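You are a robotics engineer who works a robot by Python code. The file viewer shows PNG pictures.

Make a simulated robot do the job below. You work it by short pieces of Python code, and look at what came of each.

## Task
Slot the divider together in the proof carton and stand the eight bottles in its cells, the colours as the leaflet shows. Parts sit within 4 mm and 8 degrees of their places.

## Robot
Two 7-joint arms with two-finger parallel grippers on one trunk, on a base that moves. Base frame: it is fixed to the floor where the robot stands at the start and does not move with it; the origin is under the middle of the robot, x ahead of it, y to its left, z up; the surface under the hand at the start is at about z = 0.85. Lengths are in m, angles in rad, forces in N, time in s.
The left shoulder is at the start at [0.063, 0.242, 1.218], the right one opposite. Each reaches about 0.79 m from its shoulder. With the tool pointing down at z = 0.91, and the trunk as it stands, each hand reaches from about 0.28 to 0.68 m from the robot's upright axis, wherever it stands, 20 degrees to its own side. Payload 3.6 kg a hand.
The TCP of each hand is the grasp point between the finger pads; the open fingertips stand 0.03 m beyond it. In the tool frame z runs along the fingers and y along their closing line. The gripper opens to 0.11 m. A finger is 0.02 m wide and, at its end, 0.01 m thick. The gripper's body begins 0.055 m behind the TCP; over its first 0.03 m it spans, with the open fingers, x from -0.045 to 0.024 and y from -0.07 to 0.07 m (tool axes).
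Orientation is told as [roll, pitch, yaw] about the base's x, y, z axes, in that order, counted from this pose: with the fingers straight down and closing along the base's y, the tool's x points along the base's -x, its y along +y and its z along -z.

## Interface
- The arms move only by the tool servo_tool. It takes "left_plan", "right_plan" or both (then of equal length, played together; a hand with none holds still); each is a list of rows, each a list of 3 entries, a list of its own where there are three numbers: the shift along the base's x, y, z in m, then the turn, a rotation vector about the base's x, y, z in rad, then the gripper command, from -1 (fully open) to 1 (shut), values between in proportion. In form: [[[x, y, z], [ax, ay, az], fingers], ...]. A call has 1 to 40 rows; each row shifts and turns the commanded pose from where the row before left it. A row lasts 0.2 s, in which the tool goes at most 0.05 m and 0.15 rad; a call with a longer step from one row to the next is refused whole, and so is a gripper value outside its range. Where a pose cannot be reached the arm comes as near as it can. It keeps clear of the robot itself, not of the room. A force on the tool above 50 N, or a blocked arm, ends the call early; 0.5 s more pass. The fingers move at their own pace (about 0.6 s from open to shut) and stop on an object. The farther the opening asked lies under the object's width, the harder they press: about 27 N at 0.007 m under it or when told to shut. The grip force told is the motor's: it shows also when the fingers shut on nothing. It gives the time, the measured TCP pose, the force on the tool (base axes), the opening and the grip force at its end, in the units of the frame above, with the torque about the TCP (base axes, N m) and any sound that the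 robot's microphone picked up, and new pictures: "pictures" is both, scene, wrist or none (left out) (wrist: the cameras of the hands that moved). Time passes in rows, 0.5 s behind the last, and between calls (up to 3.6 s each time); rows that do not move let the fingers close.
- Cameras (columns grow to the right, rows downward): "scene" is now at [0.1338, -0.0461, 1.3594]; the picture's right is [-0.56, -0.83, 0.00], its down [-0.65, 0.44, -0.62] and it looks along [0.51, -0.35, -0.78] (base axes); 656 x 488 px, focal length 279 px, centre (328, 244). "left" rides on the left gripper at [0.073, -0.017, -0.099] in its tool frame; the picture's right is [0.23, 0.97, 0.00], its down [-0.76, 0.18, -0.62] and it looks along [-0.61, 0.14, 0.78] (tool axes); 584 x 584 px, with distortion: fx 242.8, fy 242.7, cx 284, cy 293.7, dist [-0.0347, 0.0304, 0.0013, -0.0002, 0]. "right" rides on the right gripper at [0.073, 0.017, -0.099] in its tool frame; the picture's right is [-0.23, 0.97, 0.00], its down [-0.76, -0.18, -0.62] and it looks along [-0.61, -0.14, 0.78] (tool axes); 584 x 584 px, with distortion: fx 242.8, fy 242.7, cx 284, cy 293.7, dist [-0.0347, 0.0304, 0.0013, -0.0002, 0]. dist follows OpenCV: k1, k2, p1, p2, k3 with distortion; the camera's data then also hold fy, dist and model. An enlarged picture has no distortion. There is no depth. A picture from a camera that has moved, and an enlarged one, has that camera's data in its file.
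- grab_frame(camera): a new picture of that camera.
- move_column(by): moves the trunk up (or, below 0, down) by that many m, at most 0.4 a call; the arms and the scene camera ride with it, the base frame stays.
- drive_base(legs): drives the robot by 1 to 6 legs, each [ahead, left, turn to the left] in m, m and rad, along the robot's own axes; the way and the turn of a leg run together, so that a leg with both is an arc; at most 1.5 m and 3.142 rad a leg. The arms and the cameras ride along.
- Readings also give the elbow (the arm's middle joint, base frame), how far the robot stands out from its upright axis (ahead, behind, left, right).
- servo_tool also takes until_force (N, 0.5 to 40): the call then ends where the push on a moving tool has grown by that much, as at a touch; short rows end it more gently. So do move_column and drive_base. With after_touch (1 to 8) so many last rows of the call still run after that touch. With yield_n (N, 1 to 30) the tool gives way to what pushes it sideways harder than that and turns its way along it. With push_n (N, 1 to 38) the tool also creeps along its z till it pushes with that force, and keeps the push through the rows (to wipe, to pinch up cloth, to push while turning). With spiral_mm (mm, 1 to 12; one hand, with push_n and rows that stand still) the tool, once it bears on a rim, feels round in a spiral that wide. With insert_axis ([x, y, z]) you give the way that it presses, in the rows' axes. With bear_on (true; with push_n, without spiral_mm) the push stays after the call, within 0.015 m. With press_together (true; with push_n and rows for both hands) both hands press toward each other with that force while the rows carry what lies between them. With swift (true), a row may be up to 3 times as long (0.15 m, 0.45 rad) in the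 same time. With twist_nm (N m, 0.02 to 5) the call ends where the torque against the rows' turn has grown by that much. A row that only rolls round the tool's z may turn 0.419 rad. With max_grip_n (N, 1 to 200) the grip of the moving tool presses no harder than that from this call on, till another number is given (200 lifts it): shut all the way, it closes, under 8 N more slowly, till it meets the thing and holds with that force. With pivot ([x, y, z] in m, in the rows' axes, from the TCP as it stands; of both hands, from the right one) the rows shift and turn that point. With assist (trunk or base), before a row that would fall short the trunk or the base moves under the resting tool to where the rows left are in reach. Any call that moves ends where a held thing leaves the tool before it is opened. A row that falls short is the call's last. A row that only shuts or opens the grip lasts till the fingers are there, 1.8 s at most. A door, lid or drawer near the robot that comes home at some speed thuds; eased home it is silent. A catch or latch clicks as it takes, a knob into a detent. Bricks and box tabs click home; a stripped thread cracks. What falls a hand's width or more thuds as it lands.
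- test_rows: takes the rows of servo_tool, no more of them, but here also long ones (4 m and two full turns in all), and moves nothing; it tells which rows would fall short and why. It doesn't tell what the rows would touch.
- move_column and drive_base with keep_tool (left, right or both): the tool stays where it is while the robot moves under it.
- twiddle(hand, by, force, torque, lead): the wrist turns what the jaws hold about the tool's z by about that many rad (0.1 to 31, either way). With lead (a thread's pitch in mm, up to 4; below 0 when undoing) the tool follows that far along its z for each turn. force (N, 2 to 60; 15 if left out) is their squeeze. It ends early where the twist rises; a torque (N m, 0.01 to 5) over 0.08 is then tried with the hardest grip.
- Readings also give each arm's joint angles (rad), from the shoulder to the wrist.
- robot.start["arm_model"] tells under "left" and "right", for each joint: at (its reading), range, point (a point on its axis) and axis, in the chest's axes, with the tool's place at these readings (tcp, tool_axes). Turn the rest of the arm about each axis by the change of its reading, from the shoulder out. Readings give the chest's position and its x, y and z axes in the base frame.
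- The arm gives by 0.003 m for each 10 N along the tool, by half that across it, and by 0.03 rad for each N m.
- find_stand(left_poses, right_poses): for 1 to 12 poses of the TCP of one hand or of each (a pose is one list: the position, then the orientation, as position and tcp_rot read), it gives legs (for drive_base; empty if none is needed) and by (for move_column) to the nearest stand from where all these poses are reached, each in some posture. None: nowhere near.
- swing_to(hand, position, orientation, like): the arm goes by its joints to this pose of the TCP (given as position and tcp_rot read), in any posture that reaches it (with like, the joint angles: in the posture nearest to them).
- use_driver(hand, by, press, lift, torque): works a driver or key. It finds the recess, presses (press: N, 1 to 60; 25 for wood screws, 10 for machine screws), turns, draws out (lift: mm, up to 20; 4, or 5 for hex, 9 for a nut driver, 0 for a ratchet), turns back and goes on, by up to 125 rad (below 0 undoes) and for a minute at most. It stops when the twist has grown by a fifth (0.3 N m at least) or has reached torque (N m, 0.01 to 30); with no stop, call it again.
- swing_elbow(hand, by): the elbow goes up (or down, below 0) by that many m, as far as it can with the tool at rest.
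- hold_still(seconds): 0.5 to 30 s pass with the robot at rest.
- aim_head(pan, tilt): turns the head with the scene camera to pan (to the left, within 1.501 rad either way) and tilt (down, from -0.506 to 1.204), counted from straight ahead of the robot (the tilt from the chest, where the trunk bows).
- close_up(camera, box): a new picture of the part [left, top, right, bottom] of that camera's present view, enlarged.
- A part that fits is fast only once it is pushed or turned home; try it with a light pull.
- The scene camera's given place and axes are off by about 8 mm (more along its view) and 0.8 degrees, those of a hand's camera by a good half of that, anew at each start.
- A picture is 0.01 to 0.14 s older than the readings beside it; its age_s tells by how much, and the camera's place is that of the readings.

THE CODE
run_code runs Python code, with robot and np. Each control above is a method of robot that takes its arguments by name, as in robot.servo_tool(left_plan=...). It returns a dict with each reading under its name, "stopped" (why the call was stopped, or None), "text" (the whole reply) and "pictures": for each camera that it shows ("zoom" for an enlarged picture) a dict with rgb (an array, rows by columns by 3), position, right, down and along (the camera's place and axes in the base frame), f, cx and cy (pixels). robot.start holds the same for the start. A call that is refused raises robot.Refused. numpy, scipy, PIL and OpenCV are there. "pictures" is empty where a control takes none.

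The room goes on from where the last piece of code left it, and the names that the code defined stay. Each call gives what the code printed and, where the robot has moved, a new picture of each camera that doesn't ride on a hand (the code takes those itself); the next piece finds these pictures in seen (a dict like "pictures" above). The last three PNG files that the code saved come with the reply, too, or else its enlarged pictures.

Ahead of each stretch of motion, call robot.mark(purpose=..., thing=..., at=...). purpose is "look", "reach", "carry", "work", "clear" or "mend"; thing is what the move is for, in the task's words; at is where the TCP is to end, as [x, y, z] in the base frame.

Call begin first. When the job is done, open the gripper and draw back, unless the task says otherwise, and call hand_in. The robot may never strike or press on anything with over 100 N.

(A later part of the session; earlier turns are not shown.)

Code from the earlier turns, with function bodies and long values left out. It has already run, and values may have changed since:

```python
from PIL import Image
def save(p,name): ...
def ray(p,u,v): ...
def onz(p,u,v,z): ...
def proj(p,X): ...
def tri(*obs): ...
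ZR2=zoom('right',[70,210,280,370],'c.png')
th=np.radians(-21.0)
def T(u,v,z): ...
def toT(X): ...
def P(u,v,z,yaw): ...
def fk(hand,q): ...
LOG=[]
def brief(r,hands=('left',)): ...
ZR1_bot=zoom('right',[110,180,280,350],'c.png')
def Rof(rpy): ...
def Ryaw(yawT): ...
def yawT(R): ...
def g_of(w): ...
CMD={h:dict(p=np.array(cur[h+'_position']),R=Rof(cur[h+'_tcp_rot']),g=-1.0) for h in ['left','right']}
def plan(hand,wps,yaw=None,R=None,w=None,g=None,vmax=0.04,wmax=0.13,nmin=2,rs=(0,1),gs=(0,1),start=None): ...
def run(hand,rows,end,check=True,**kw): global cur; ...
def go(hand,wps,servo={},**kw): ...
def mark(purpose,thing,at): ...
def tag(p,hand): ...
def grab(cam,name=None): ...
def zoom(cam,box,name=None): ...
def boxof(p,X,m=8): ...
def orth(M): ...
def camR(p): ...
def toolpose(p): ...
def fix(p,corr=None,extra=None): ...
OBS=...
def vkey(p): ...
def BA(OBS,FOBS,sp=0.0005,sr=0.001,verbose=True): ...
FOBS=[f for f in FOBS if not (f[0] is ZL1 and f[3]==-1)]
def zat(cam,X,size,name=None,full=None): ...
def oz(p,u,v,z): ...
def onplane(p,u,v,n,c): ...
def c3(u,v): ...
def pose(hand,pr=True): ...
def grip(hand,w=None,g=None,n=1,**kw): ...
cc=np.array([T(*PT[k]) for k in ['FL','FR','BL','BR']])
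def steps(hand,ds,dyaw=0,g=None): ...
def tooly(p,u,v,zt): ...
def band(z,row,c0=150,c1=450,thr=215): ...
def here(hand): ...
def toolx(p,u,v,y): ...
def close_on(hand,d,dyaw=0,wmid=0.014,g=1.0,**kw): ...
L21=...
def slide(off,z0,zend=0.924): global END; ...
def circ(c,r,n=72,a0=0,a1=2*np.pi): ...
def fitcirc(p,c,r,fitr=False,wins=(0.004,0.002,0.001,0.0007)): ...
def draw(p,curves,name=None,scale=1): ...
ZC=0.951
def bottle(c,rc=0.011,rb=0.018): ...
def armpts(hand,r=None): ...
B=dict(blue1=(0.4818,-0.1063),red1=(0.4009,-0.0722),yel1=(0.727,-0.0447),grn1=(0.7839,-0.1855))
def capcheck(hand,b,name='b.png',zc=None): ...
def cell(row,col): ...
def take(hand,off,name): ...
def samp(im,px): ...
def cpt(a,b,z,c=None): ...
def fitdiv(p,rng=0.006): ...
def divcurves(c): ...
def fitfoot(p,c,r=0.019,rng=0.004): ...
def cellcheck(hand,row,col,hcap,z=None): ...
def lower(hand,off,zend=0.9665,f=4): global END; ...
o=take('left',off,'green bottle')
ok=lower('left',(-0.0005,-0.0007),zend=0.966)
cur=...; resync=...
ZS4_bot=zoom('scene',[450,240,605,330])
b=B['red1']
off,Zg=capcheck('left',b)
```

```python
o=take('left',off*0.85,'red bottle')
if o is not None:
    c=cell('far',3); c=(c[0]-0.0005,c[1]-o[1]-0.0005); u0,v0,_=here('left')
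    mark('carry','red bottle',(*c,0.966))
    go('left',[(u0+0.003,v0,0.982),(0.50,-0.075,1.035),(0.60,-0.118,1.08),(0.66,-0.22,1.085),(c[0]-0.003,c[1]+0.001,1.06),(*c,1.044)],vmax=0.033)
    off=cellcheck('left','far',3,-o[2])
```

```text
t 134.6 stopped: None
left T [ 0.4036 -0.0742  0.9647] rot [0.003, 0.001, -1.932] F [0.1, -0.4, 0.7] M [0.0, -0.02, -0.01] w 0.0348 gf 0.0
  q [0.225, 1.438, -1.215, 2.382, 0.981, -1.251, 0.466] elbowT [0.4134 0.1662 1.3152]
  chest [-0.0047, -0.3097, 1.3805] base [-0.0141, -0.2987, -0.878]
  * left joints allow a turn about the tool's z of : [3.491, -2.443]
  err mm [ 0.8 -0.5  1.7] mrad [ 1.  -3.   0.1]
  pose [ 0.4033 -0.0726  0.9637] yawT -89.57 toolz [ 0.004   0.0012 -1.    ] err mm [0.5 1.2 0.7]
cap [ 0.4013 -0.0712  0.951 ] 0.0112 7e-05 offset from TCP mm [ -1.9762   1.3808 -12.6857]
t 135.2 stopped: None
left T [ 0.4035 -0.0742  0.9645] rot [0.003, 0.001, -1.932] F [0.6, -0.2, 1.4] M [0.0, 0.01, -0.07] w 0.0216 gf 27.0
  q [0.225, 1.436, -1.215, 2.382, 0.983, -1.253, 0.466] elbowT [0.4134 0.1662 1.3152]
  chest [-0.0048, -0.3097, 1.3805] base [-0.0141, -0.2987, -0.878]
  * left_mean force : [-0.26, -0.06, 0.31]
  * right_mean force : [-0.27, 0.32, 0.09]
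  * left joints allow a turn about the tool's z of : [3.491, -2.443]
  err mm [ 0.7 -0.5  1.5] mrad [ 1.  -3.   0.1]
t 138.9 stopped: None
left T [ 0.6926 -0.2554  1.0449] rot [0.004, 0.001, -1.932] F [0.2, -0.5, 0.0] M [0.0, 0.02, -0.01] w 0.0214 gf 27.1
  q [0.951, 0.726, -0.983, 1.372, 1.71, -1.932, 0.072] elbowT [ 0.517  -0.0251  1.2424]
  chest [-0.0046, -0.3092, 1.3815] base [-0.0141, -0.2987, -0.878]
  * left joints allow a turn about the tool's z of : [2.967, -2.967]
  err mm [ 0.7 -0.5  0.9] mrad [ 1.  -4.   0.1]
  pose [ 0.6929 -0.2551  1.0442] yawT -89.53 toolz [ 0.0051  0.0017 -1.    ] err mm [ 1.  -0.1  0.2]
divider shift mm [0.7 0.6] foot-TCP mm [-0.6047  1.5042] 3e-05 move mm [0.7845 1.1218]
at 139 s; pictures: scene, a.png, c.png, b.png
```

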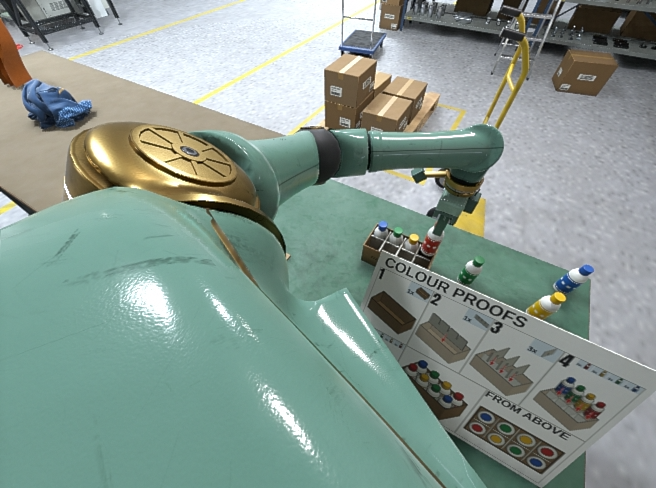

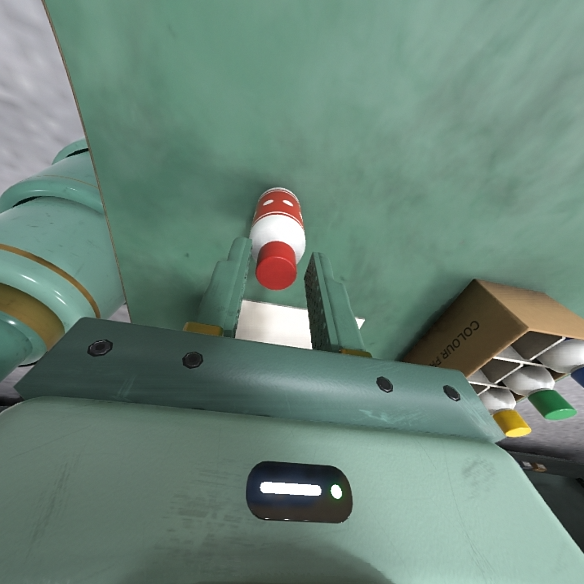

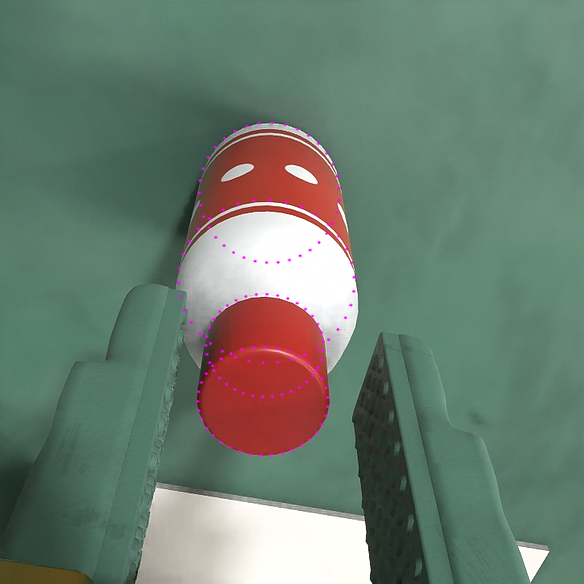

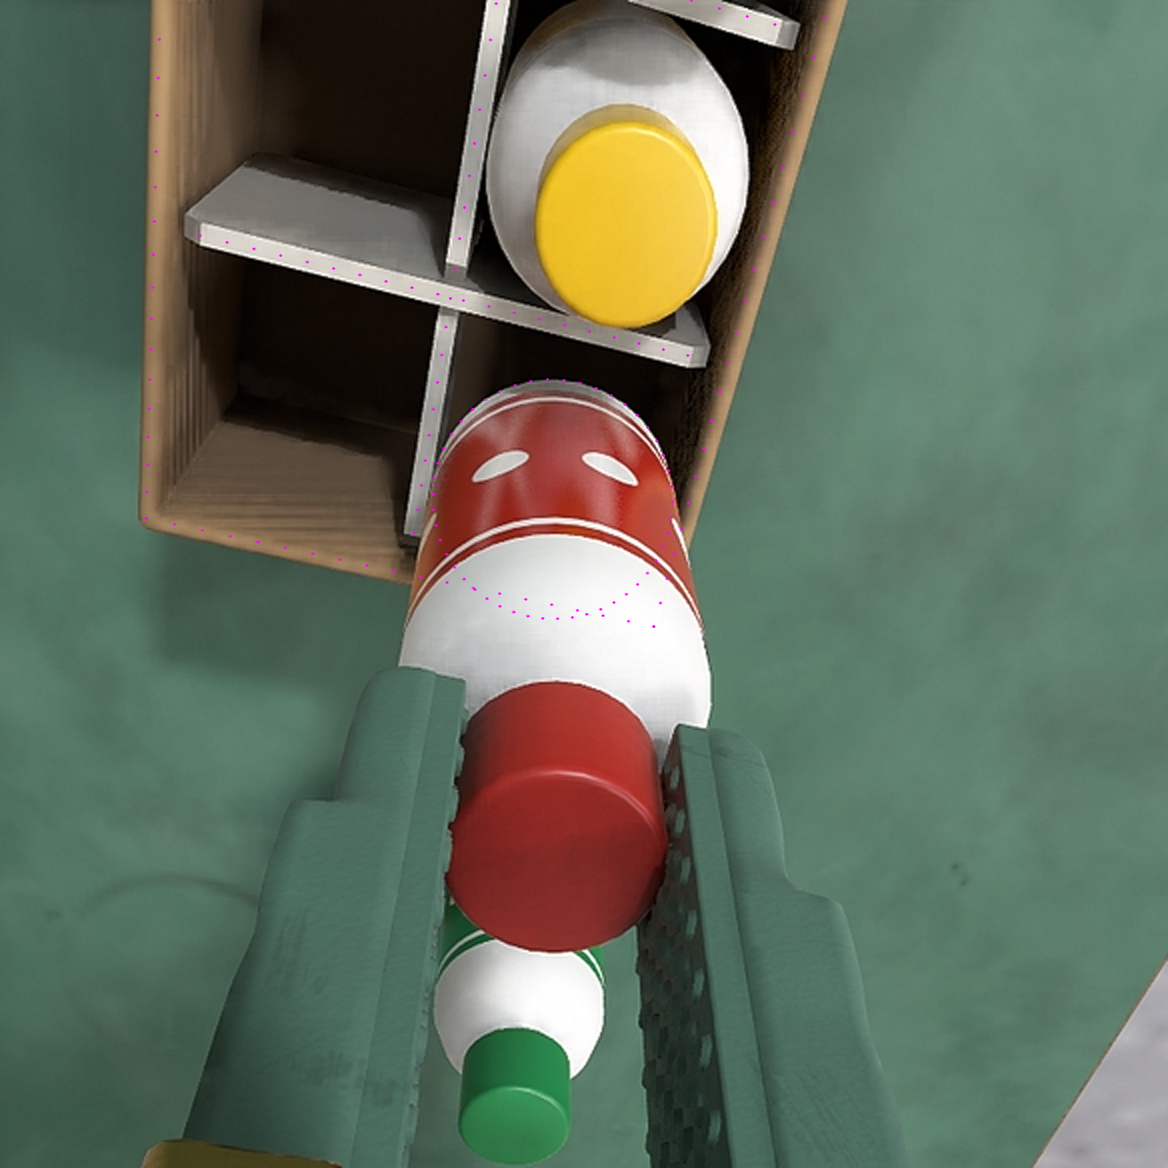

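```python
ok=lower('left',(0.0006,0.0007),zend=0.968)
if ok:
    u0,v0,_=here('left'); mark('clear','red bottle',(0.58,-0.18,1.26))
    grip('left',w=0.038)
    go('left',[(u0,v0,1.0),(0.675,-0.24,1.13),(0.58,-0.18,1.26)],vmax=0.04)
    _,_,L30=pose('left'); save(L30,'a.png')
    ZL30=zoom('left',boxof(fix(L30),cc,15),'b.png')
    print(armpts('left')[0][1],armpts('right')[0][1],cur['stands out'])
for n,(u,v) in dict(red2=(58,130),yel2=(209,308),blue2=(156,437),grn2=(487,351)).items():
    c,r_,e_=fitcirc(ZR1_bot,oz(ZR1_bot,u,v,ZC),0.0111,True); print(n,c,r_); B[n]=tuple(c[:2])
    if n!='red2': print('   scene',fitcirc(ZS4_bot,c,0.0111,True,wins=(0.007,0.004,0.002,0.001)))
```

```text
t 144.7 stopped: stopped in row 26 (left hand): the force on the tool changed by as much as was asked; the commanded pose now lies on the row's line, as far along as the tool got
left T [ 0.6918 -0.2557  0.9673] rot [0.003, 0.001, -1.932] F [-1.0, 0.1, 1.3] M [-0.02, -0.02, 0.01] w 0.0214 gf 27.2
  q [0.852, 0.642, -0.983, 1.199, 1.527, -1.721, -0.106] elbowT [ 0.5028 -0.0444  1.2132]
  chest [-0.0049, -0.3091, 1.3815] base [-0.0141, -0.2987, -0.878]
  * left joints allow a turn about the tool's z of : [2.793, -3.142]
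  * stopped in row 26 (left hand) : the force on the tool changed by as much as was asked; the commanded pose now lies on the row's line, as far along as the tool got
  err mm [-0.7 -1.4  6.7] mrad [ 1.  -3.   0.1]
  pose [ 0.6923 -0.2544  0.9677] yawT -89.59 toolz [ 0.004   0.0019 -1.    ] err mm [0.6 1.3 0.4]
z 0.9675152792289856 seated True
t 145.2 stopped: None
left T [ 0.692  -0.2529  0.9673] rot [0.003, 0.001, -1.929] F [0.5, 0.0, -1.3] M [0.0, 0.02, -0.01] w 0.0375 gf 0.0
  q [0.848, 0.646, -0.983, 1.203, 1.525, -1.721, -0.106] elbowT [ 0.4999 -0.0401  1.2144]
  chest [-0.0046, -0.3092, 1.3815] base [-0.0141, -0.2987, -0.878]
  * left_mean force : [-0.19, 0.0, 0.43]
  * right_mean force : [-0.37, 0.38, -0.01]
  * left joints allow a turn about the tool's z of : [2.793, -3.142]
  err mm [-0.5  1.3 -0.2] mrad [ 1.  -3.   3.1]
t 147.9 stopped: None
left T [ 0.5797 -0.1794  1.2622] rot [0.006, 0.001, -1.931] F [-0.6, -0.6, 1.0] M [-0.01, 0.03, -0.01] w 0.0375 gf 0.1
  q [1.436, 1.19, -1.136, 2.073, 2.517, -2.342, 0.695] elbowT [0.4998 0.0846 1.3716]
  chest [-0.0046, -0.3091, 1.3815] base [-0.0141, -0.2987, -0.878]
  * left joints allow a turn about the tool's z of : [4.014, -2.443]
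  err mm [-0.3  0.6  2.2] mrad [ 1.  -6.   1.1]
  pose [ 0.581  -0.1792  1.2594] yawT -89.56 toolz [ 0.006   0.0017 -1.    ] err mm [ 1.   0.8 -0.6]
[ 0.2418 -0.0888  1.3811] [ 0.0054 -0.5104  1.3812] [0.431, 0.326, 0.594, 0.548]
red2 [ 0.593  -0.6159  0.951 ] 0.011250572429775948
yel2 [ 0.6992 -0.5503  0.951 ] 0.011320458258762968
   scene (array([ 0.6987, -0.5503,  0.951 ]), np.float64(0.011300459008511803), 4.911274146687794e-05)
blue2 [ 0.8178 -0.6044  0.951 ] 0.010695687444868441
   scene (array([ 0.8175, -0.6031,  0.951 ]), np.float64(0.011203859397893137), 6.403389851243266e-05)
grn2 [ 0.7092 -0.3726  0.951 ] 0.010666541246480653
   scene (array([ 0.7091, -0.3731,  0.951 ]), np.float64(0.011105221395459518), 6.070349264093375e-05)
at 148 s; pictures: scene, c.png, a.png, b.png
```

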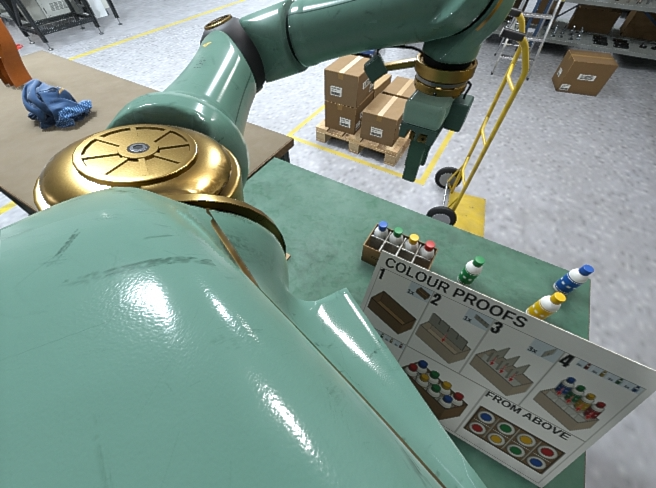

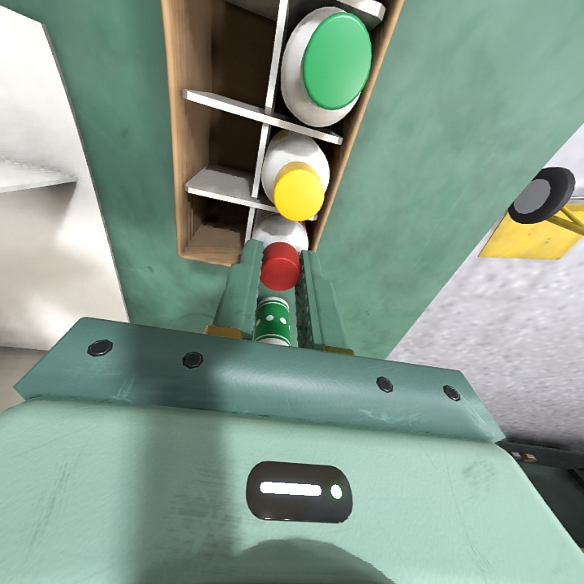

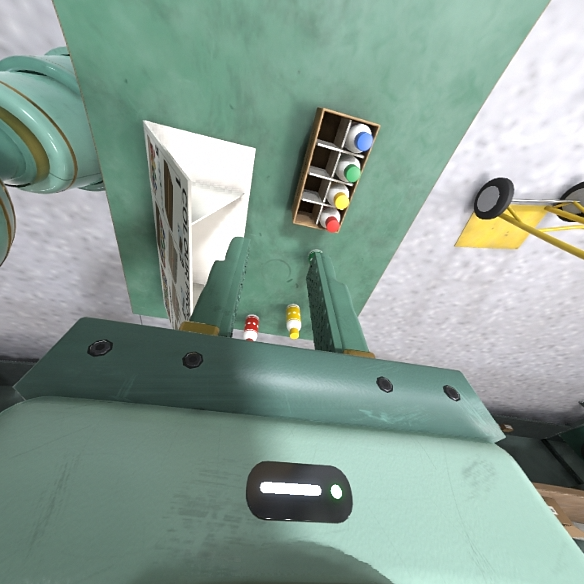

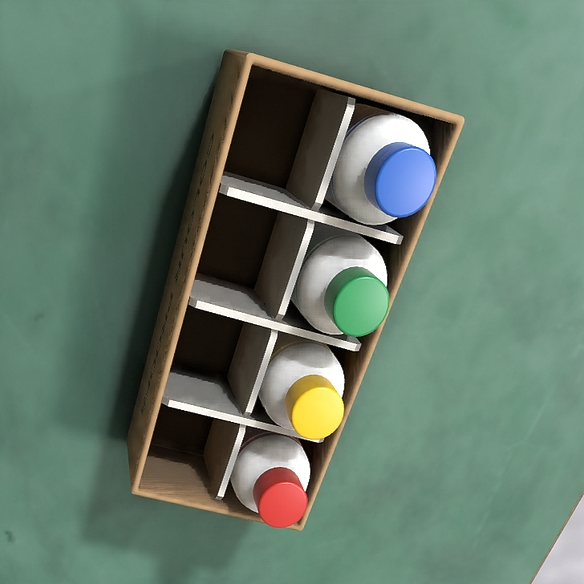

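```python
mark('reach','green bottle',(*B['grn2'],0.963))
cur=robot.drive_base(legs=[[-0.001,-0.075,1.524]]); brief(cur,('right',))
cur=robot.aim_head(pan=-0.8,tilt=0.92)
print(toT([*cur['robot x, y, heading'][:2],0]),np.degrees(cur['robot x, y, heading'][2]-th))
resync('left'); R5=resync('right'); save(R5,'a.png'); print(armpts('right')[0])
ZR5_f=zoom('right',[150,215,440,345],'b.png')
```

```text
t 151.9 stopped: None
right T [ 0.6827 -0.3363  1.3603] rot [-0.002, 0.0, 0.645] F [0.9, -0.7, -1.5] M [-0.07, 0.0, 0.03] w 0.11 gf 0.1
  q [0.176, 2.328, -0.218, 1.864, 2.779, -1.627, 0.557] elbowT [ 0.5301 -0.5812  1.5931]
  chest [-0.012, -0.3613, 1.3812] base [-0.0251, -0.3686, 0.649]
[ 0.1086 -0.353   0.    ] 58.07036934496427
left [0.0326 0.1362 1.2604] -2.3915490736408613
right [ 0.6823 -0.3369  1.3607] 57.92131800389714
[[ 0.2756 -0.4173  1.3809]
 [ 0.3333 -0.4535  1.3809]
 [ 0.3859 -0.4976  1.4445]
 [ 0.5278 -0.5783  1.5926]
 [ 0.5914 -0.5055  1.5922]
 [ 0.6816 -0.3366  1.5514]
 [ 0.6817 -0.3367  1.4964]
 [ 0.6818 -0.3367  1.3614]]
at 154 s; pictures: scene, a.png, b.png
```

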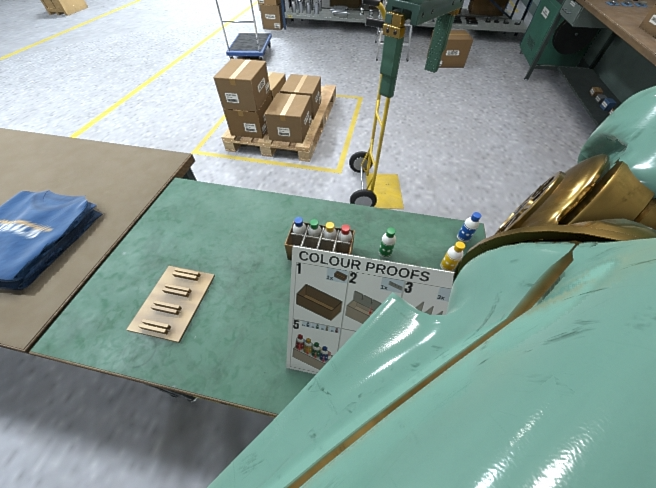

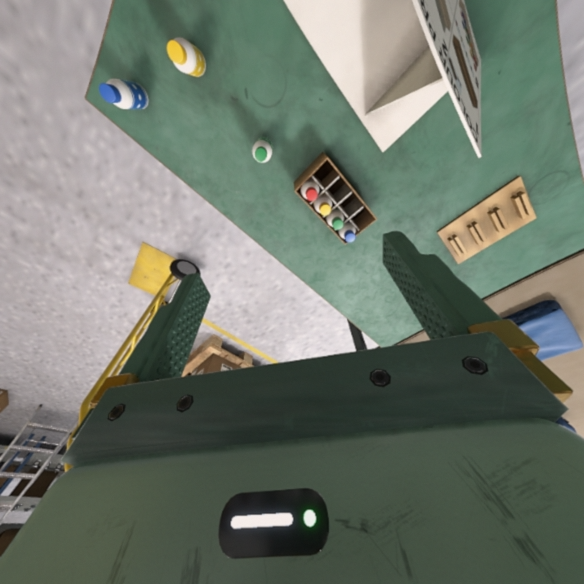

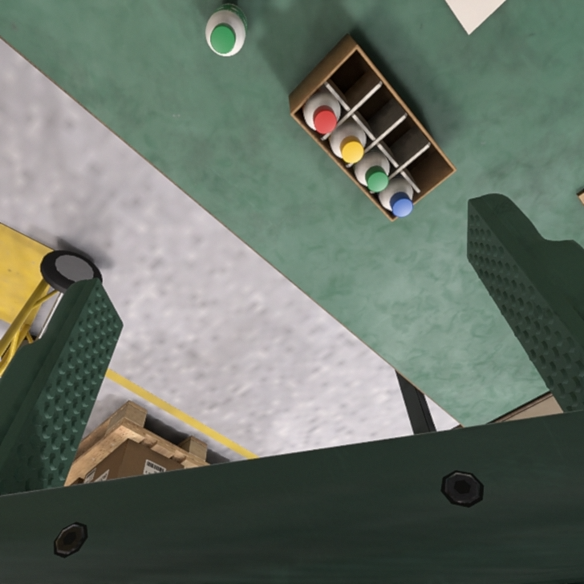

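```python
ZR5_c=zoom('right',[245,130,385,255]); ZR5_b=zoom('right',[85,25,215,125]); ZR5_f1=zoom('right',[140,250,238,348]); ZR5_f2=zoom('right',[360,210,458,308])
Image.fromarray(np.hstack([ZR5_f1['rgb'],ZR5_f2['rgb']])).save('c.png')
for n,p in [('grn2',ZR5_c),('yel2',ZR5_b),('blue2',ZR5_b)]: print(n,fitcirc(p,(*B[n],ZC),0.0111,True))
b=B['grn2']
go('right',[(b[0]-0.004,b[1]+0.005,1.12),(*b,1.0)],yaw=45,w=0.044,gs=(0.1,0.8),vmax=0.042)
off,Zg=capcheck('right',b); R6=grab('right'); print(armpts('right')[0])
```

```text
grn2 (array([ 0.709 , -0.3748,  0.951 ]), np.float64(0.01169767405322785), 0.00012197171570172034)
yel2 (array([ 0.6976, -0.5532,  0.951 ]), np.float64(0.011316276195468385), 3.9612196118888124e-05)
blue2 (array([ 0.8173, -0.6066,  0.951 ]), np.float64(0.011315766241865801), 4.443835795756197e-05)
t 157.4 stopped: None
right T [ 0.7093 -0.3716  0.9999] rot [-0.005, 0.0, 0.42] F [-1.2, 0.1, 0.1] M [0.02, 0.0, 0.0] w 0.0433 gf 0.1
  q [-0.089, 1.47, -0.428, 1.758, 1.688, -1.25, 0.834] elbowT [ 0.6083 -0.5997  1.3391]
  chest [-0.012, -0.3624, 1.3829] base [-0.0251, -0.3685, 0.647]
  * right joints allow a turn about the tool's z of : [2.094, -3.84]
  err mm [ 0.   1.  -0.1] mrad [-3.5 -3.5  1.1]
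  pose [ 0.7082 -0.3709  0.9992] yawT 45.14 toolz [ 0.0037 -0.0019 -1.    ] err mm [-1.   1.7 -0.8]
cap [ 0.7094 -0.3717  0.951 ] 0.0108 3e-05 offset from TCP mm [  1.1557  -0.8323 -48.1581]
[[ 0.276  -0.4182  1.3826]
 [ 0.3337 -0.4543  1.3826]
 [ 0.4119 -0.5047  1.3733]
 [ 0.6069 -0.6005  1.3363]
 [ 0.6567 -0.5351  1.2855]
 [ 0.7067 -0.3718  1.1897]
 [ 0.7068 -0.3721  1.1347]
 [ 0.7072 -0.3726  0.9997]]
at 157 s; pictures: scene, c.png, a.png, b.png
```

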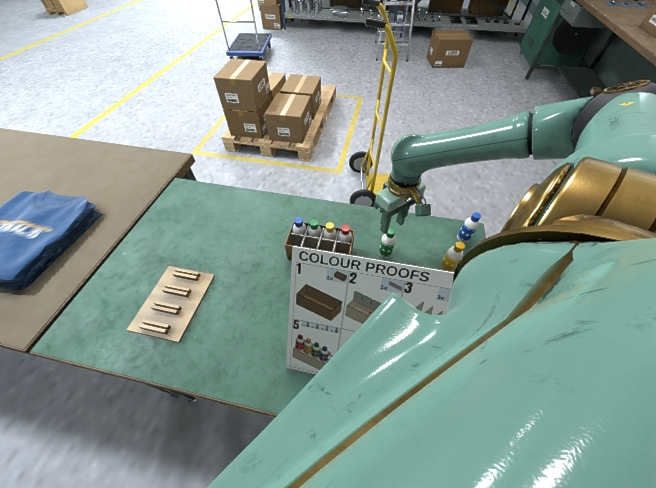

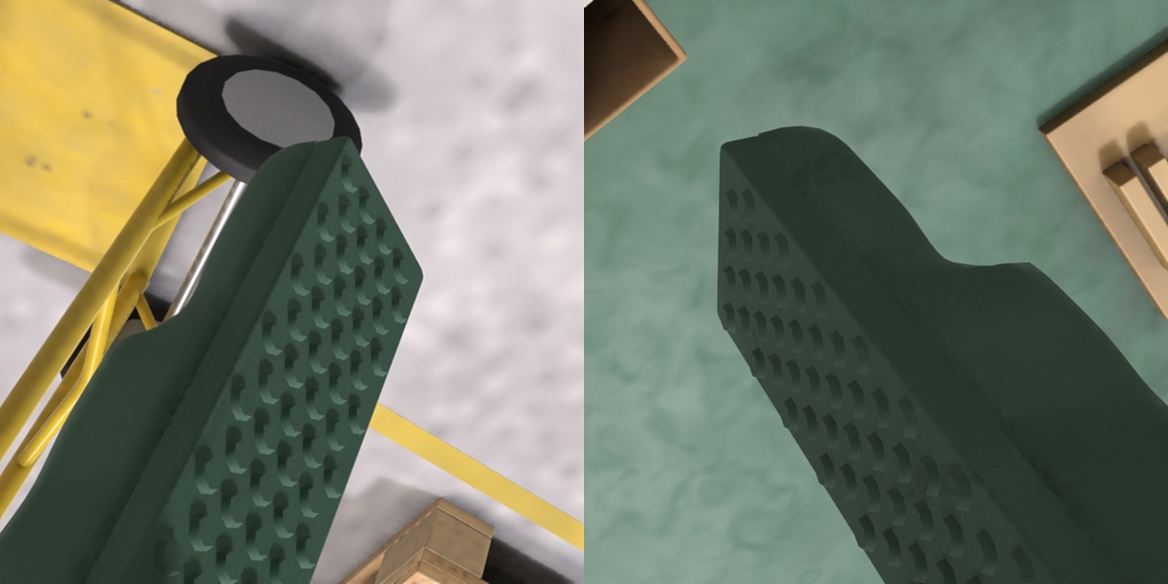

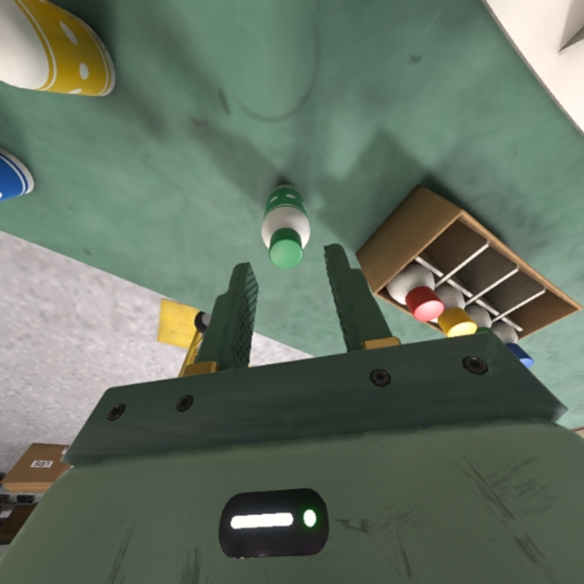

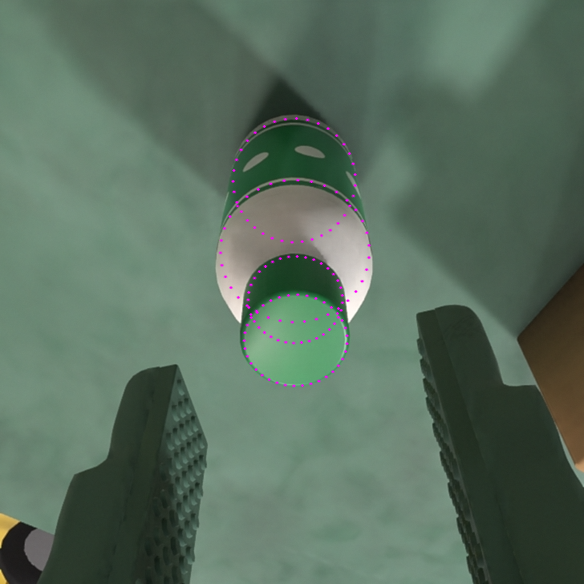

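```python
ZR6_c=zoom('right',[350,170,584,390],'a.png')
FOBS+=[(ZR5_f1,349,137,1,-1,.11),(ZR5_f1,424,277,-1,-1,.11),(ZR5_f2,137,146,1,1,.11),(ZR5_f2,134,310,-1,1,.11),(Zg,177,365,1,-1,.0433),(Zg,207,443,-1,-1,.0433),(Zg,417,313,1,1,.0433)]
def capobs(p,c):
    c,r,e=fitcirc(p,c,0.0111,True); print('  ',p['cam'],c,round(r,4),round(e,5)); return (p,*proj(fix(p),T(*c))[0])
OBS['grn2']=[capobs(p,(*B['grn2'],ZC)) for p in (ZR1_bot,ZR5_c,Zg,ZS4_bot,ZR2,L21)]
OBS['yel2']=[capobs(p,(*B['yel2'],ZC)) for p in (ZR1_bot,ZR5_b,ZS4_bot,ZR2)]
OBS['blue2']=[capobs(p,(*B['blue2'],ZC)) for p in (ZR1_bot,ZR5_b,ZS4_bot)]
for col in range(4): OBS['far%d'%col]=[capobs(p,(*cell('far',col),ZC+.003)) for p in [ZL30,ZR5_c]+([ZR6_c] if col>1 else [])]
CORR,PT=BA(OBS,FOBS,sp=0.0007,sr=0.0012,verbose=False)
for k in ['grn2','yel2','blue2','far0','far1','far2','far3','FL','FR','BL','BR']: print(k,PT[k])
off,Zg=capcheck('right',b)
```

```text
right [ 0.7093 -0.3726  0.951 ] 0.0107 3e-05
   right [ 0.709  -0.3748  0.951 ] 0.0117 0.00012
   right [ 0.7094 -0.3717  0.951 ] 0.0108 4e-05
   scene [ 0.7091 -0.3731  0.951 ] 0.0111 4e-05
   right [ 0.71   -0.3731  0.951 ] 0.0109 3e-05
   left [ 0.7087 -0.373   0.951 ] 0.0113 4e-05
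   right [ 0.6992 -0.5503  0.951 ] 0.0113 4e-05
   right [ 0.6976 -0.5532  0.951 ] 0.0113 4e-05
   scene [ 0.6987 -0.5503  0.951 ] 0.0113 3e-05
   right [ 0.6996 -0.5511  0.951 ] 0.0114 4e-05
   right [ 0.8178 -0.6044  0.951 ] 0.0107 0.0001
   right [ 0.8173 -0.6066  0.951 ] 0.0113 4e-05
   scene [ 0.8175 -0.6031  0.951 ] 0.0112 6e-05
   left [ 0.693  -0.1208  0.954 ] 0.0112 5e-05
   right [ 0.6901 -0.1232  0.954 ] 0.0108 3e-05
   left [ 0.694  -0.1647  0.954 ] 0.0112 7e-05
   right [ 0.6912 -0.1671  0.954 ] 0.0109 6e-05
   left [ 0.6928 -0.2088  0.954 ] 0.0112 5e-05
   right [ 0.6898 -0.2113  0.954 ] 0.0112 5e-05
   right [ 0.6905 -0.2054  0.954 ] 0.011 0.00012
   left [ 0.6928 -0.2519  0.954 ] 0.0112 4e-05
   right [ 0.6898 -0.2543  0.954 ] 0.0112 8e-05
   right [ 0.691  -0.2492  0.954 ] 0.0111 5e-05
cost 39.66302342700017 349 192
left [-0.0056 -0.0004  0.0066  0.0028 -0.0016 -0.0009] [0.0022 0.0016 0.0015 0.0004 0.0007 0.0012]
right [ 0.0034  0.0016  0.0047 -0.0036 -0.0051 -0.0002] [0.002  0.0022 0.0022 0.0004 0.0007 0.0011]
scene [-0.0022 -0.0023  0.0009 -0.0033 -0.0038 -0.0002] [0.0034 0.0032 0.0021 0.0023 0.0022 0.0016]
finger [0.0097 0.0006 0.0299]
grn2 [ 0.7098 -0.3725  0.9519]
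yel2 [ 0.6986 -0.5496  0.9525]
blue2 [ 0.8175 -0.6028  0.9522]
far0 [ 0.6916 -0.1218  0.9559]
far1 [ 0.6927 -0.1655  0.9557]
far2 [ 0.6912 -0.2094  0.956 ]
far3 [ 0.6914 -0.2524  0.9558]
FL [ 0.6267 -0.0996  0.9214]
FR [ 0.6284 -0.2746  0.9199]
BL [ 0.7137 -0.0992  0.9214]
BR [ 0.7146 -0.274   0.9211]
  pose [ 0.7082 -0.3709  0.9992] yawT 45.14 toolz [ 0.0037 -0.0019 -1.    ] err mm [-1.   1.7 -0.8]
cap [ 0.7105 -0.3718  0.951 ] 0.0108 3e-05 offset from TCP mm [  2.2453  -0.8998 -48.1581]
at 157 s; pictures: a.png, b.png
```

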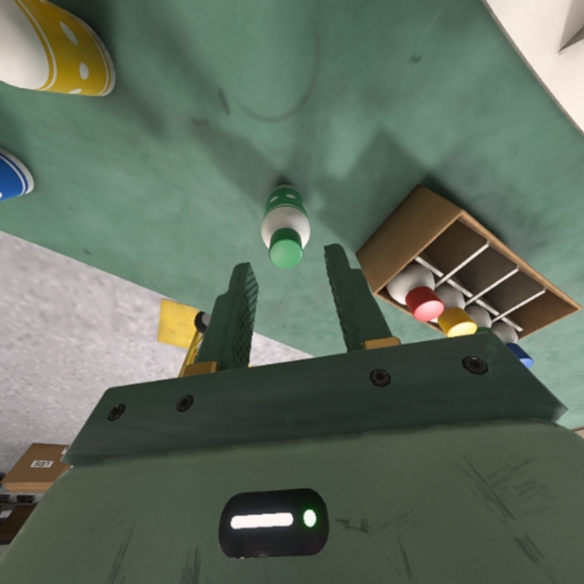

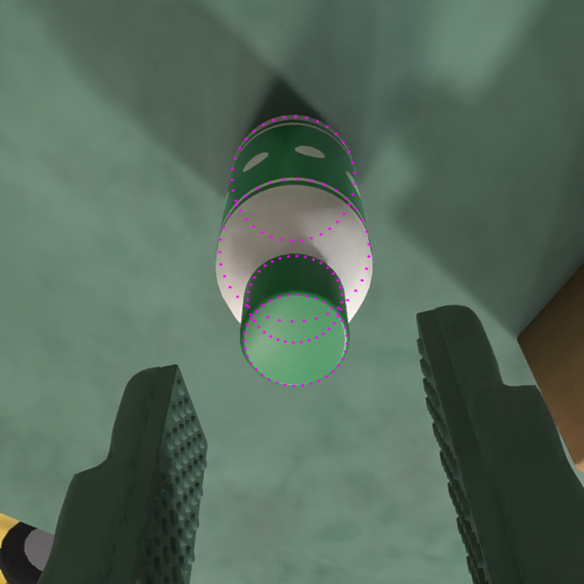

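```python
for k in ['grn2','yel2','blue2']: B[k]=tuple(PT[k][:2])
ZC=0.9515; ZD=0.918; zr=0.921
def aimcell(row,col,o,yaw=45):
    d=np.array([np.cos(np.radians(yaw)),np.sin(np.radians(yaw))]); return tuple(np.array(cell(row,col))-d*(d@o[:2]))
o=take('right',off*0.8,'green bottle')
if o is not None:
    c=aimcell('near',2,o); u0,v0,_=here('right')
    mark('carry','green bottle',(*c,0.966))
    go('right',[(u0-0.002,v0+0.003,1.005),(0.672,-0.32,1.068),(c[0],c[1]-0.03,1.072),(*c,1.044)],vmax=0.03)
    off=cellcheck('right','near',2,-o[2])
```

```text
t 158.6 stopped: None
right T [ 0.7114 -0.3718  0.964 ] rot [-0.003, 0.001, 0.42] F [0.2, 0.1, -0.5] M [0.01, -0.01, -0.01] w 0.0352 gf 0.1
  q [-0.052, 1.344, -0.45, 1.662, 1.613, -1.272, 0.792] elbowT [ 0.6015 -0.5987  1.2967]
  chest [-0.012, -0.3624, 1.3829] base [-0.0251, -0.3685, 0.647]
  * right joints allow a turn about the tool's z of : [2.094, -3.665]
  err mm [0.9 1.3 1. ] mrad [-2.8 -1.4  1.1]
  pose [ 0.7108 -0.373   0.962 ] yawT 45.04 toolz [ 0.0019 -0.0049 -1.    ] err mm [ 0.3  0.1 -1. ]
cap [ 0.7093 -0.3739  0.9515] 0.0107 6e-05 offset from TCP mm [ -1.4838  -0.9208 -10.5303]
t 159.1 stopped: None
right T [ 0.7113 -0.3724  0.9627] rot [-0.005, 0.001, 0.42] F [0.4, 0.7, -0.3] M [-0.04, -0.01, -0.02] w 0.0214 gf 27.3
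  q [-0.051, 1.342, -0.45, 1.66, 1.611, -1.274, 0.794] elbowT [ 0.5985 -0.5974  1.2979]
  chest [-0.012, -0.3624, 1.3829] base [-0.0251, -0.3685, 0.647]
  * left_mean force : [-0.21, 0.29, 0.0]
  * right_mean force : [-0.09, -0.13, 0.11]
  * right joints allow a turn about the tool's z of : [2.094, -3.665]
  err mm [ 0.8  0.6 -0.3] mrad [-4.2 -2.8  1.1]
t 161.8 stopped: None
right T [ 0.6503 -0.207   1.0439] rot [-0.005, 0.003, 0.419] F [0.4, 0.3, -0.2] M [0.03, 0.0, -0.01] w 0.0215 gf 26.9
  q [0.518, 0.97, -0.59, 1.763, 1.73, -2.033, 1.391] elbowT [ 0.6033 -0.4945  1.225 ]
  chest [-0.0119, -0.3621, 1.3829] base [-0.0251, -0.3685, 0.647]
  * right joints allow a turn about the tool's z of : [1.571, -4.363]
  err mm [ 0.9  1.1 -0.1] mrad [-5.7 -1.4  0.1]
  pose [ 0.65   -0.2068  1.0448] yawT 45.08 toolz [ 0.0015 -0.004  -1.    ] err mm [0.6 1.4 0.8]
divider shift mm [0.8 0.9] foot-TCP mm [-1.1928 -0.9989] 5e-05 move mm [ 0.1476 -0.6581]
at 162 s; pictures: scene, a.png, c.png, b.png
```

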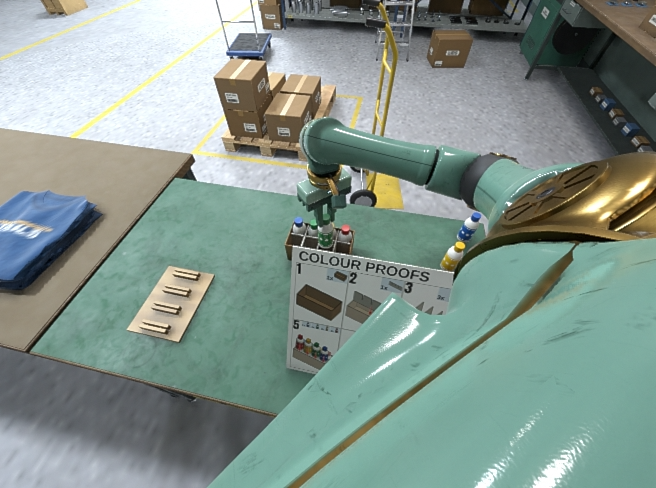

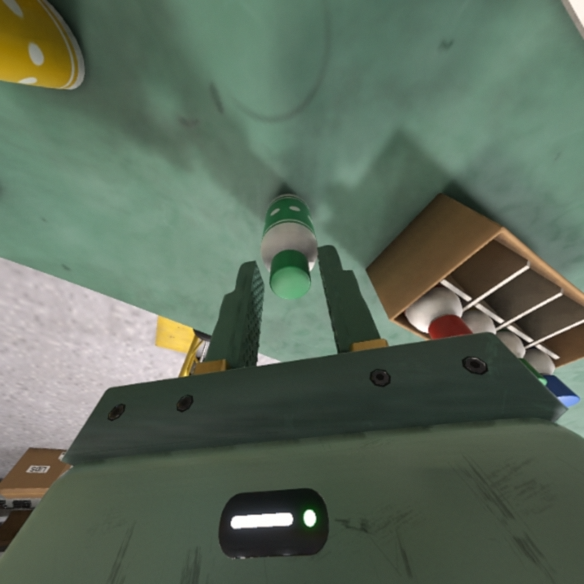

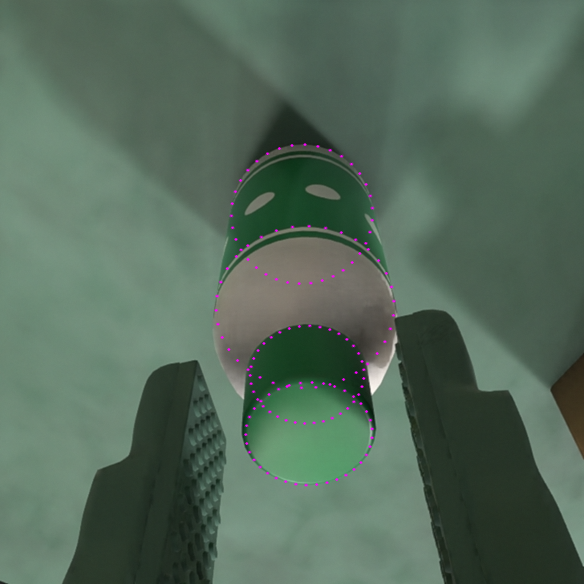

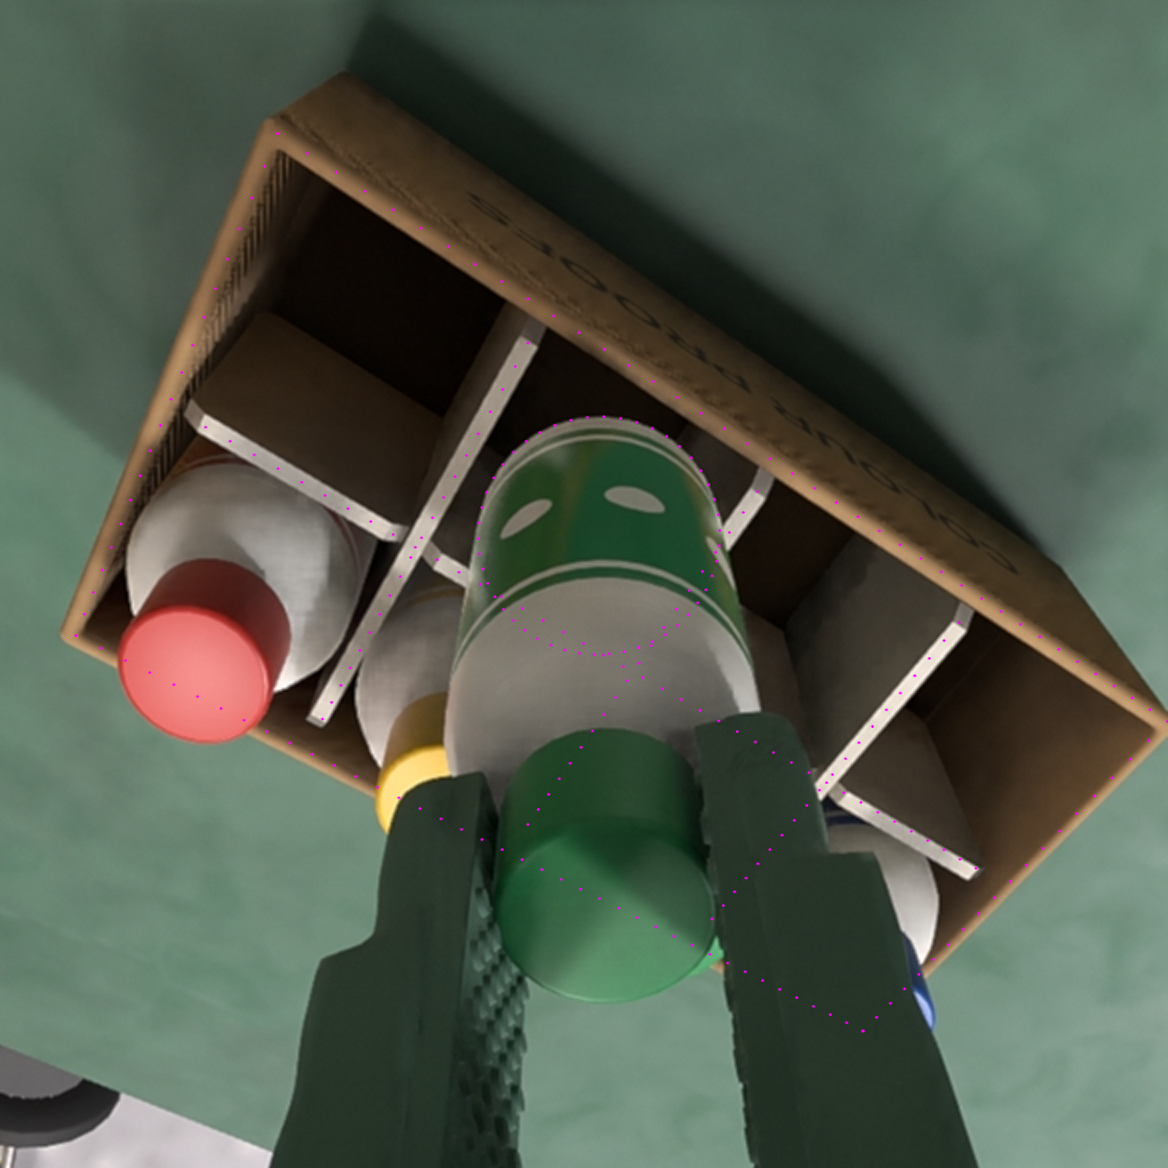

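```python
def clear_of(P):
    E=np.array([[0.491,-0.182,1.114]])+np.linspace(0,1,43)[:,None]*np.array([[0.004,-0.419,0]])
    E=np.vstack([E+k*np.array([-0.15,0,-0.264]) for k in (0,.1,.2,.3)])
    S=np.vstack([P[i]+np.linspace(0,1,15)[:,None]*(P[i+1]-P[i]) for i in range(1,6)])
    return np.linalg.norm(S[:,None]-E[None],axis=2).min()
def simrows(hand,q,rows,r=None):
    r=r or cur; C=np.array(r['chest axes']).T; c0=np.array(r['chest position']); q=np.array(q,float); mn=9
    for d,w,_ in rows:
        for k in range(6):
            pts,ax,R=fk(hand,q); J=np.vstack([np.cross(ax,pts[7]-pts[:7]).T,ax.T])
            q+=np.linalg.pinv(J)@np.r_[C.T@d,C.T@w]/6
        P_=toT(fk(hand,q)[0]@C.T+c0); mn=min(mn,clear_of(P_))
    return q,P_[3],mn
prev=LOG[-2]; s0=dict(p=np.array(prev['right_position']),R=Ryaw(45),g=1)
rows,_=plan('right',[(0.709,-0.37,1.005),(0.672,-0.32,1.068),(c[0],c[1]-0.03,1.072),(*c,1.044)],start=s0)
print('replay',simrows('right',prev['right_joint angles'],rows),'actual',cur['right_joint angles'],clear_of(armpts('right')[0]))
def forecast(q,s0,seq):
    for n,w in seq:
        rows,s0=plan('right',w,start=s0); q,el,mn=simrows('right',q,rows); print(n,np.round(q,2),el,round(mn,3))
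seq=[('down',[(*c,0.966)])]
for n,col in [('red2',0),('yel2',1),('blue2',3)]:
    c_=cell('near',col); seq+=[(n,[(0.645,-0.28,1.03),(*B[n],1.0),(*B[n],0.963)]),('cell',[(*B[n],1.07),(*c_,1.08),(*c_,0.966)])]
forecast(cur['right_joint angles'],CMD['right'],seq)
```

```text
replay (array([ 0.5141,  0.9645, -0.5813,  1.7746,  1.7276, -2.0514,  1.3993]), array([ 0.6019, -0.4916,  1.2251]), np.float64(0.1504372561348316)) actual [0.518, 0.97, -0.59, 1.763, 1.73, -2.033, 1.391] 0.151863021695057
down [ 0.41  0.86 -0.58  1.6   1.49 -1.84  1.2 ] [ 0.5793 -0.4861  1.1907] 0.113
red2 [ 0.35  1.88 -1.8   2.    0.74 -0.19  1.08] [ 0.5778 -0.6398  1.4463] 0.094
cell [-1.47  3.34 -0.55  1.33  0.9   0.78  2.29] [ 0.4575 -0.1663  1.3794] 0.094
yel2 [-1.04  2.12 -0.63  1.78  1.06  0.22  1.04] [ 0.6417 -0.4817  1.4327] 0.138
cell [-1.42  3.32 -0.5   1.53  1.05  0.68  2.09] [ 0.4632 -0.169   1.3952] 0.131
blue2 [-1.54  2.19 -0.63  1.2   0.8   0.84  1.24] [ 0.6462 -0.4535  1.3602] 0.121
cell [-1.37  3.21 -0.48  1.83  1.42  0.59  1.57] [ 0.4933 -0.1859  1.4103] 0.118
at 162 s; pictures: none, as the robot has not moved
```

```python
ok=lower('right',(0.0,-0.0005),zend=0.9665)
if ok:
    u0,v0,_=here('right'); mark('clear','green bottle',(u0,v0,1.0))
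    grip('right',w=0.036)
    import itertools
    cols=dict(red2=0,yel2=1,blue2=3)
    for order in itertools.permutations(cols):
        print(order); seq=[]; last=(u0,v0)
        for n in order:
            c_=cell('near',cols[n]); seq+=[(n,[(*last,0.995),(0.66,-0.34,1.03),(*B[n],1.0),(*B[n],0.963)]),('cell',[(*B[n],1.02),(0.66,-0.36,1.09),(*c_,1.08),(*c_,0.966)])]; last=c_
        forecast(cur['right_joint angles'],CMD['right'],seq)
```

```text
t 167.3 stopped: stopped in row 25 (right hand): the force on the tool changed by as much as was asked; the commanded pose now lies on the row's line, as far along as the tool got
right T [ 0.6512 -0.2081  0.9673] rot [-0.006, 0.0, 0.42] F [-0.2, -0.2, 0.7] M [-0.01, -0.01, -0.01] w 0.0215 gf 26.9
  q [0.407, 0.853, -0.571, 1.606, 1.492, -1.848, 1.203] elbowT [ 0.5818 -0.4883  1.1875]
  chest [-0.0136, -0.3609, 1.3796] base [-0.0251, -0.3685, 0.647]
  * right joints allow a turn about the tool's z of : [1.745, -4.189]
  * stopped in row 25 (right hand) : the force on the tool changed by as much as was asked; the commanded pose now lies on the row's line, as far along as the tool got
  err mm [1.9 0.5 8.2] mrad [-4.2 -4.2  1.1]
  pose [ 0.6495 -0.2081  0.9669] yawT 45.12 toolz [ 0.0032 -0.0038 -1.    ] err mm [-1.8  0.  -0.4]
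z 0.9671248852033818 seated True
t 167.9 stopped: None
right T [ 0.6514 -0.2079  0.9669] rot [-0.004, -0.001, 0.418] F [0.5, 0.2, 0.1] M [0.01, -0.02, -0.02] w 0.0355 gf 0.0
  q [0.407, 0.853, -0.571, 1.606, 1.491, -1.848, 1.203] elbowT [ 0.5818 -0.4883  1.1875]
  chest [-0.0134, -0.3609, 1.3796] base [-0.0251, -0.3685, 0.647]
  * left_mean force : [0.26, -0.12, -0.07]
  * right_mean force : [-0.04, -0.4, 0.74]
  * right joints allow a turn about the tool's z of : [1.745, -4.189]
  err mm [ 2.   0.8 -0.2] mrad [-2.1 -3.5 -0.9]
('red2', 'yel2', 'blue2')
red2 [ 0.4   1.89 -1.83  2.    0.81 -0.2   1.01] [ 0.5727 -0.6434  1.4433] 0.093
cell [-1.49  3.35 -0.58  1.32  0.93  0.8   2.28] [ 0.4534 -0.1648  1.3716] 0.093
yel2 [-1.12  2.18 -0.62  1.77  1.22  0.31  0.9 ] [ 0.6419 -0.4603  1.4238] 0.147
cell [-1.44  3.34 -0.53  1.52  1.09  0.71  2.07] [ 0.4565 -0.1661  1.3868] 0.131
blue2 [-1.58  2.22 -0.66  1.19  0.88  0.89  1.2 ] [ 0.6435 -0.4431  1.3488] 0.13
cell [-1.39  3.24 -0.51  1.82  1.43  0.63  1.57] [ 0.4842 -0.1806  1.4022] 0.118
('red2', 'blue2', 'yel2')
red2 [ 0.4   1.89 -1.83  2.    0.81 -0.2   1.01] [ 0.5727 -0.6434  1.4433] 0.093
cell [-1.49  3.35 -0.58  1.32  0.93  0.8   2.28] [ 0.4534 -0.1648  1.3716] 0.093
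blue2 [-1.55  2.18 -0.61  1.13  0.77  0.87  1.28] [ 0.6441 -0.4561  1.3537] 0.142
cell [-1.35  3.15 -0.46  1.79  1.36  0.54  1.62] [ 0.5056 -0.1949  1.4132] 0.13
yel2 [-1.31  2.34 -0.68  1.8   1.44  0.56  0.69] [ 0.6409 -0.4082  1.4043] 0.13
cell [-1.45  3.41 -0.61  1.58  1.18  0.78  2.  ] [ 0.437  -0.1583  1.3825] 0.122
('yel2', 'red2', 'blue2')
yel2 [-0.04  1.8  -1.15  1.72  1.87 -0.39  0.19] [ 0.6023 -0.6051  1.4243] 0.114
cell [-1.35  2.58  0.34  1.51  2.16 -0.57  0.93] [ 0.6094 -0.3101  1.4032] 0.148
red2 [ 0.36  1.87 -1.83  2.02  0.55 -0.2   1.26] [ 0.5764 -0.6402  1.4382] 0.08
cell [-1.46  3.34 -0.49  1.34  0.89  0.72  2.31] [ 0.4567 -0.1661  1.3785] 0.08
blue2 [-1.45  2.12 -0.55  1.2   0.64  0.75  1.34] [ 0.6444 -0.4718  1.3687] 0.127
cell [-1.3   3.02 -0.3   1.81  1.31  0.34  1.66] [ 0.5338 -0.2187  1.427 ] 0.116
('yel2', 'blue2', 'red2')
yel2 [-0.04  1.8  -1.15  1.72  1.87 -0.39  0.19] [ 0.6023 -0.6051  1.4243] 0.114
cell [-1.35  2.58  0.34  1.51  2.16 -0.57  0.93] [ 0.6094 -0.3101  1.4032] 0.148
blue2 [ 0.02  1.6  -1.09  1.11  2.54 -0.79 -0.45] [ 0.6039 -0.6081  1.3631] 0.148
cell [-1.24  2.68 -0.05  1.77  2.47 -0.12  0.47] [ 0.5967 -0.2951  1.4338] 0.132
red2 [-0.94  1.95 -0.9   2.04  2.    0.45 -0.25] [ 0.6313 -0.5369  1.4184] 0.069
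cell [-1.39  2.74  0.33  1.41  2.43 -0.56  0.8 ] [ 0.5834 -0.2675  1.3971] 0.069
('blue2', 'red2', 'yel2')
blue2 [ 0.14  1.58 -1.16  1.05  2.51 -0.82 -0.43] [ 0.604  -0.6072  1.3575] 0.114
cell [-1.22  2.59  0.01  1.75  2.08 -0.23  0.85] [ 0.6096 -0.3196  1.4349] 0.145
red2 [-1.13  2.07 -0.82  2.02  1.88  0.59 -0.09] [ 0.6402 -0.4975  1.4133] 0.084
cell [-1.49  3.42 -0.64  1.38  1.04  0.8   2.21] [ 0.4363 -0.1581  1.372 ] 0.084
yel2 [-1.37  2.4  -0.71  1.81  1.53  0.67  0.62] [ 0.638  -0.3888  1.3955] 0.142
cell [-1.46  3.44 -0.65  1.58  1.24  0.78  1.97] [ 0.4306 -0.1561  1.3799] 0.125
('blue2', 'yel2', 'red2')
blue2 [ 0.14  1.58 -1.16  1.05  2.51 -0.82 -0.43] [ 0.604  -0.6072  1.3575] 0.114
cell [-1.22  2.59  0.01  1.75  2.08 -0.23  0.85] [ 0.6096 -0.3196  1.4349] 0.145
yel2 [-0.32  1.83 -0.96  1.76  1.94 -0.28  0.12] [ 0.6112 -0.5874  1.426 ] 0.145
cell [-1.33  2.72  0.18  1.53  2.46 -0.4   0.68] [ 0.5878 -0.2756  1.4114] 0.134
red2 [-1.09  2.01 -0.82  2.04  1.94  0.54 -0.17] [ 0.6376 -0.5145  1.4106] 0.07
cell [-1.47  3.4  -0.56  1.4   1.02  0.76  2.23] [ 0.4386 -0.1589  1.377 ] 0.07
at 168 s; pictures: scene, c.png
```

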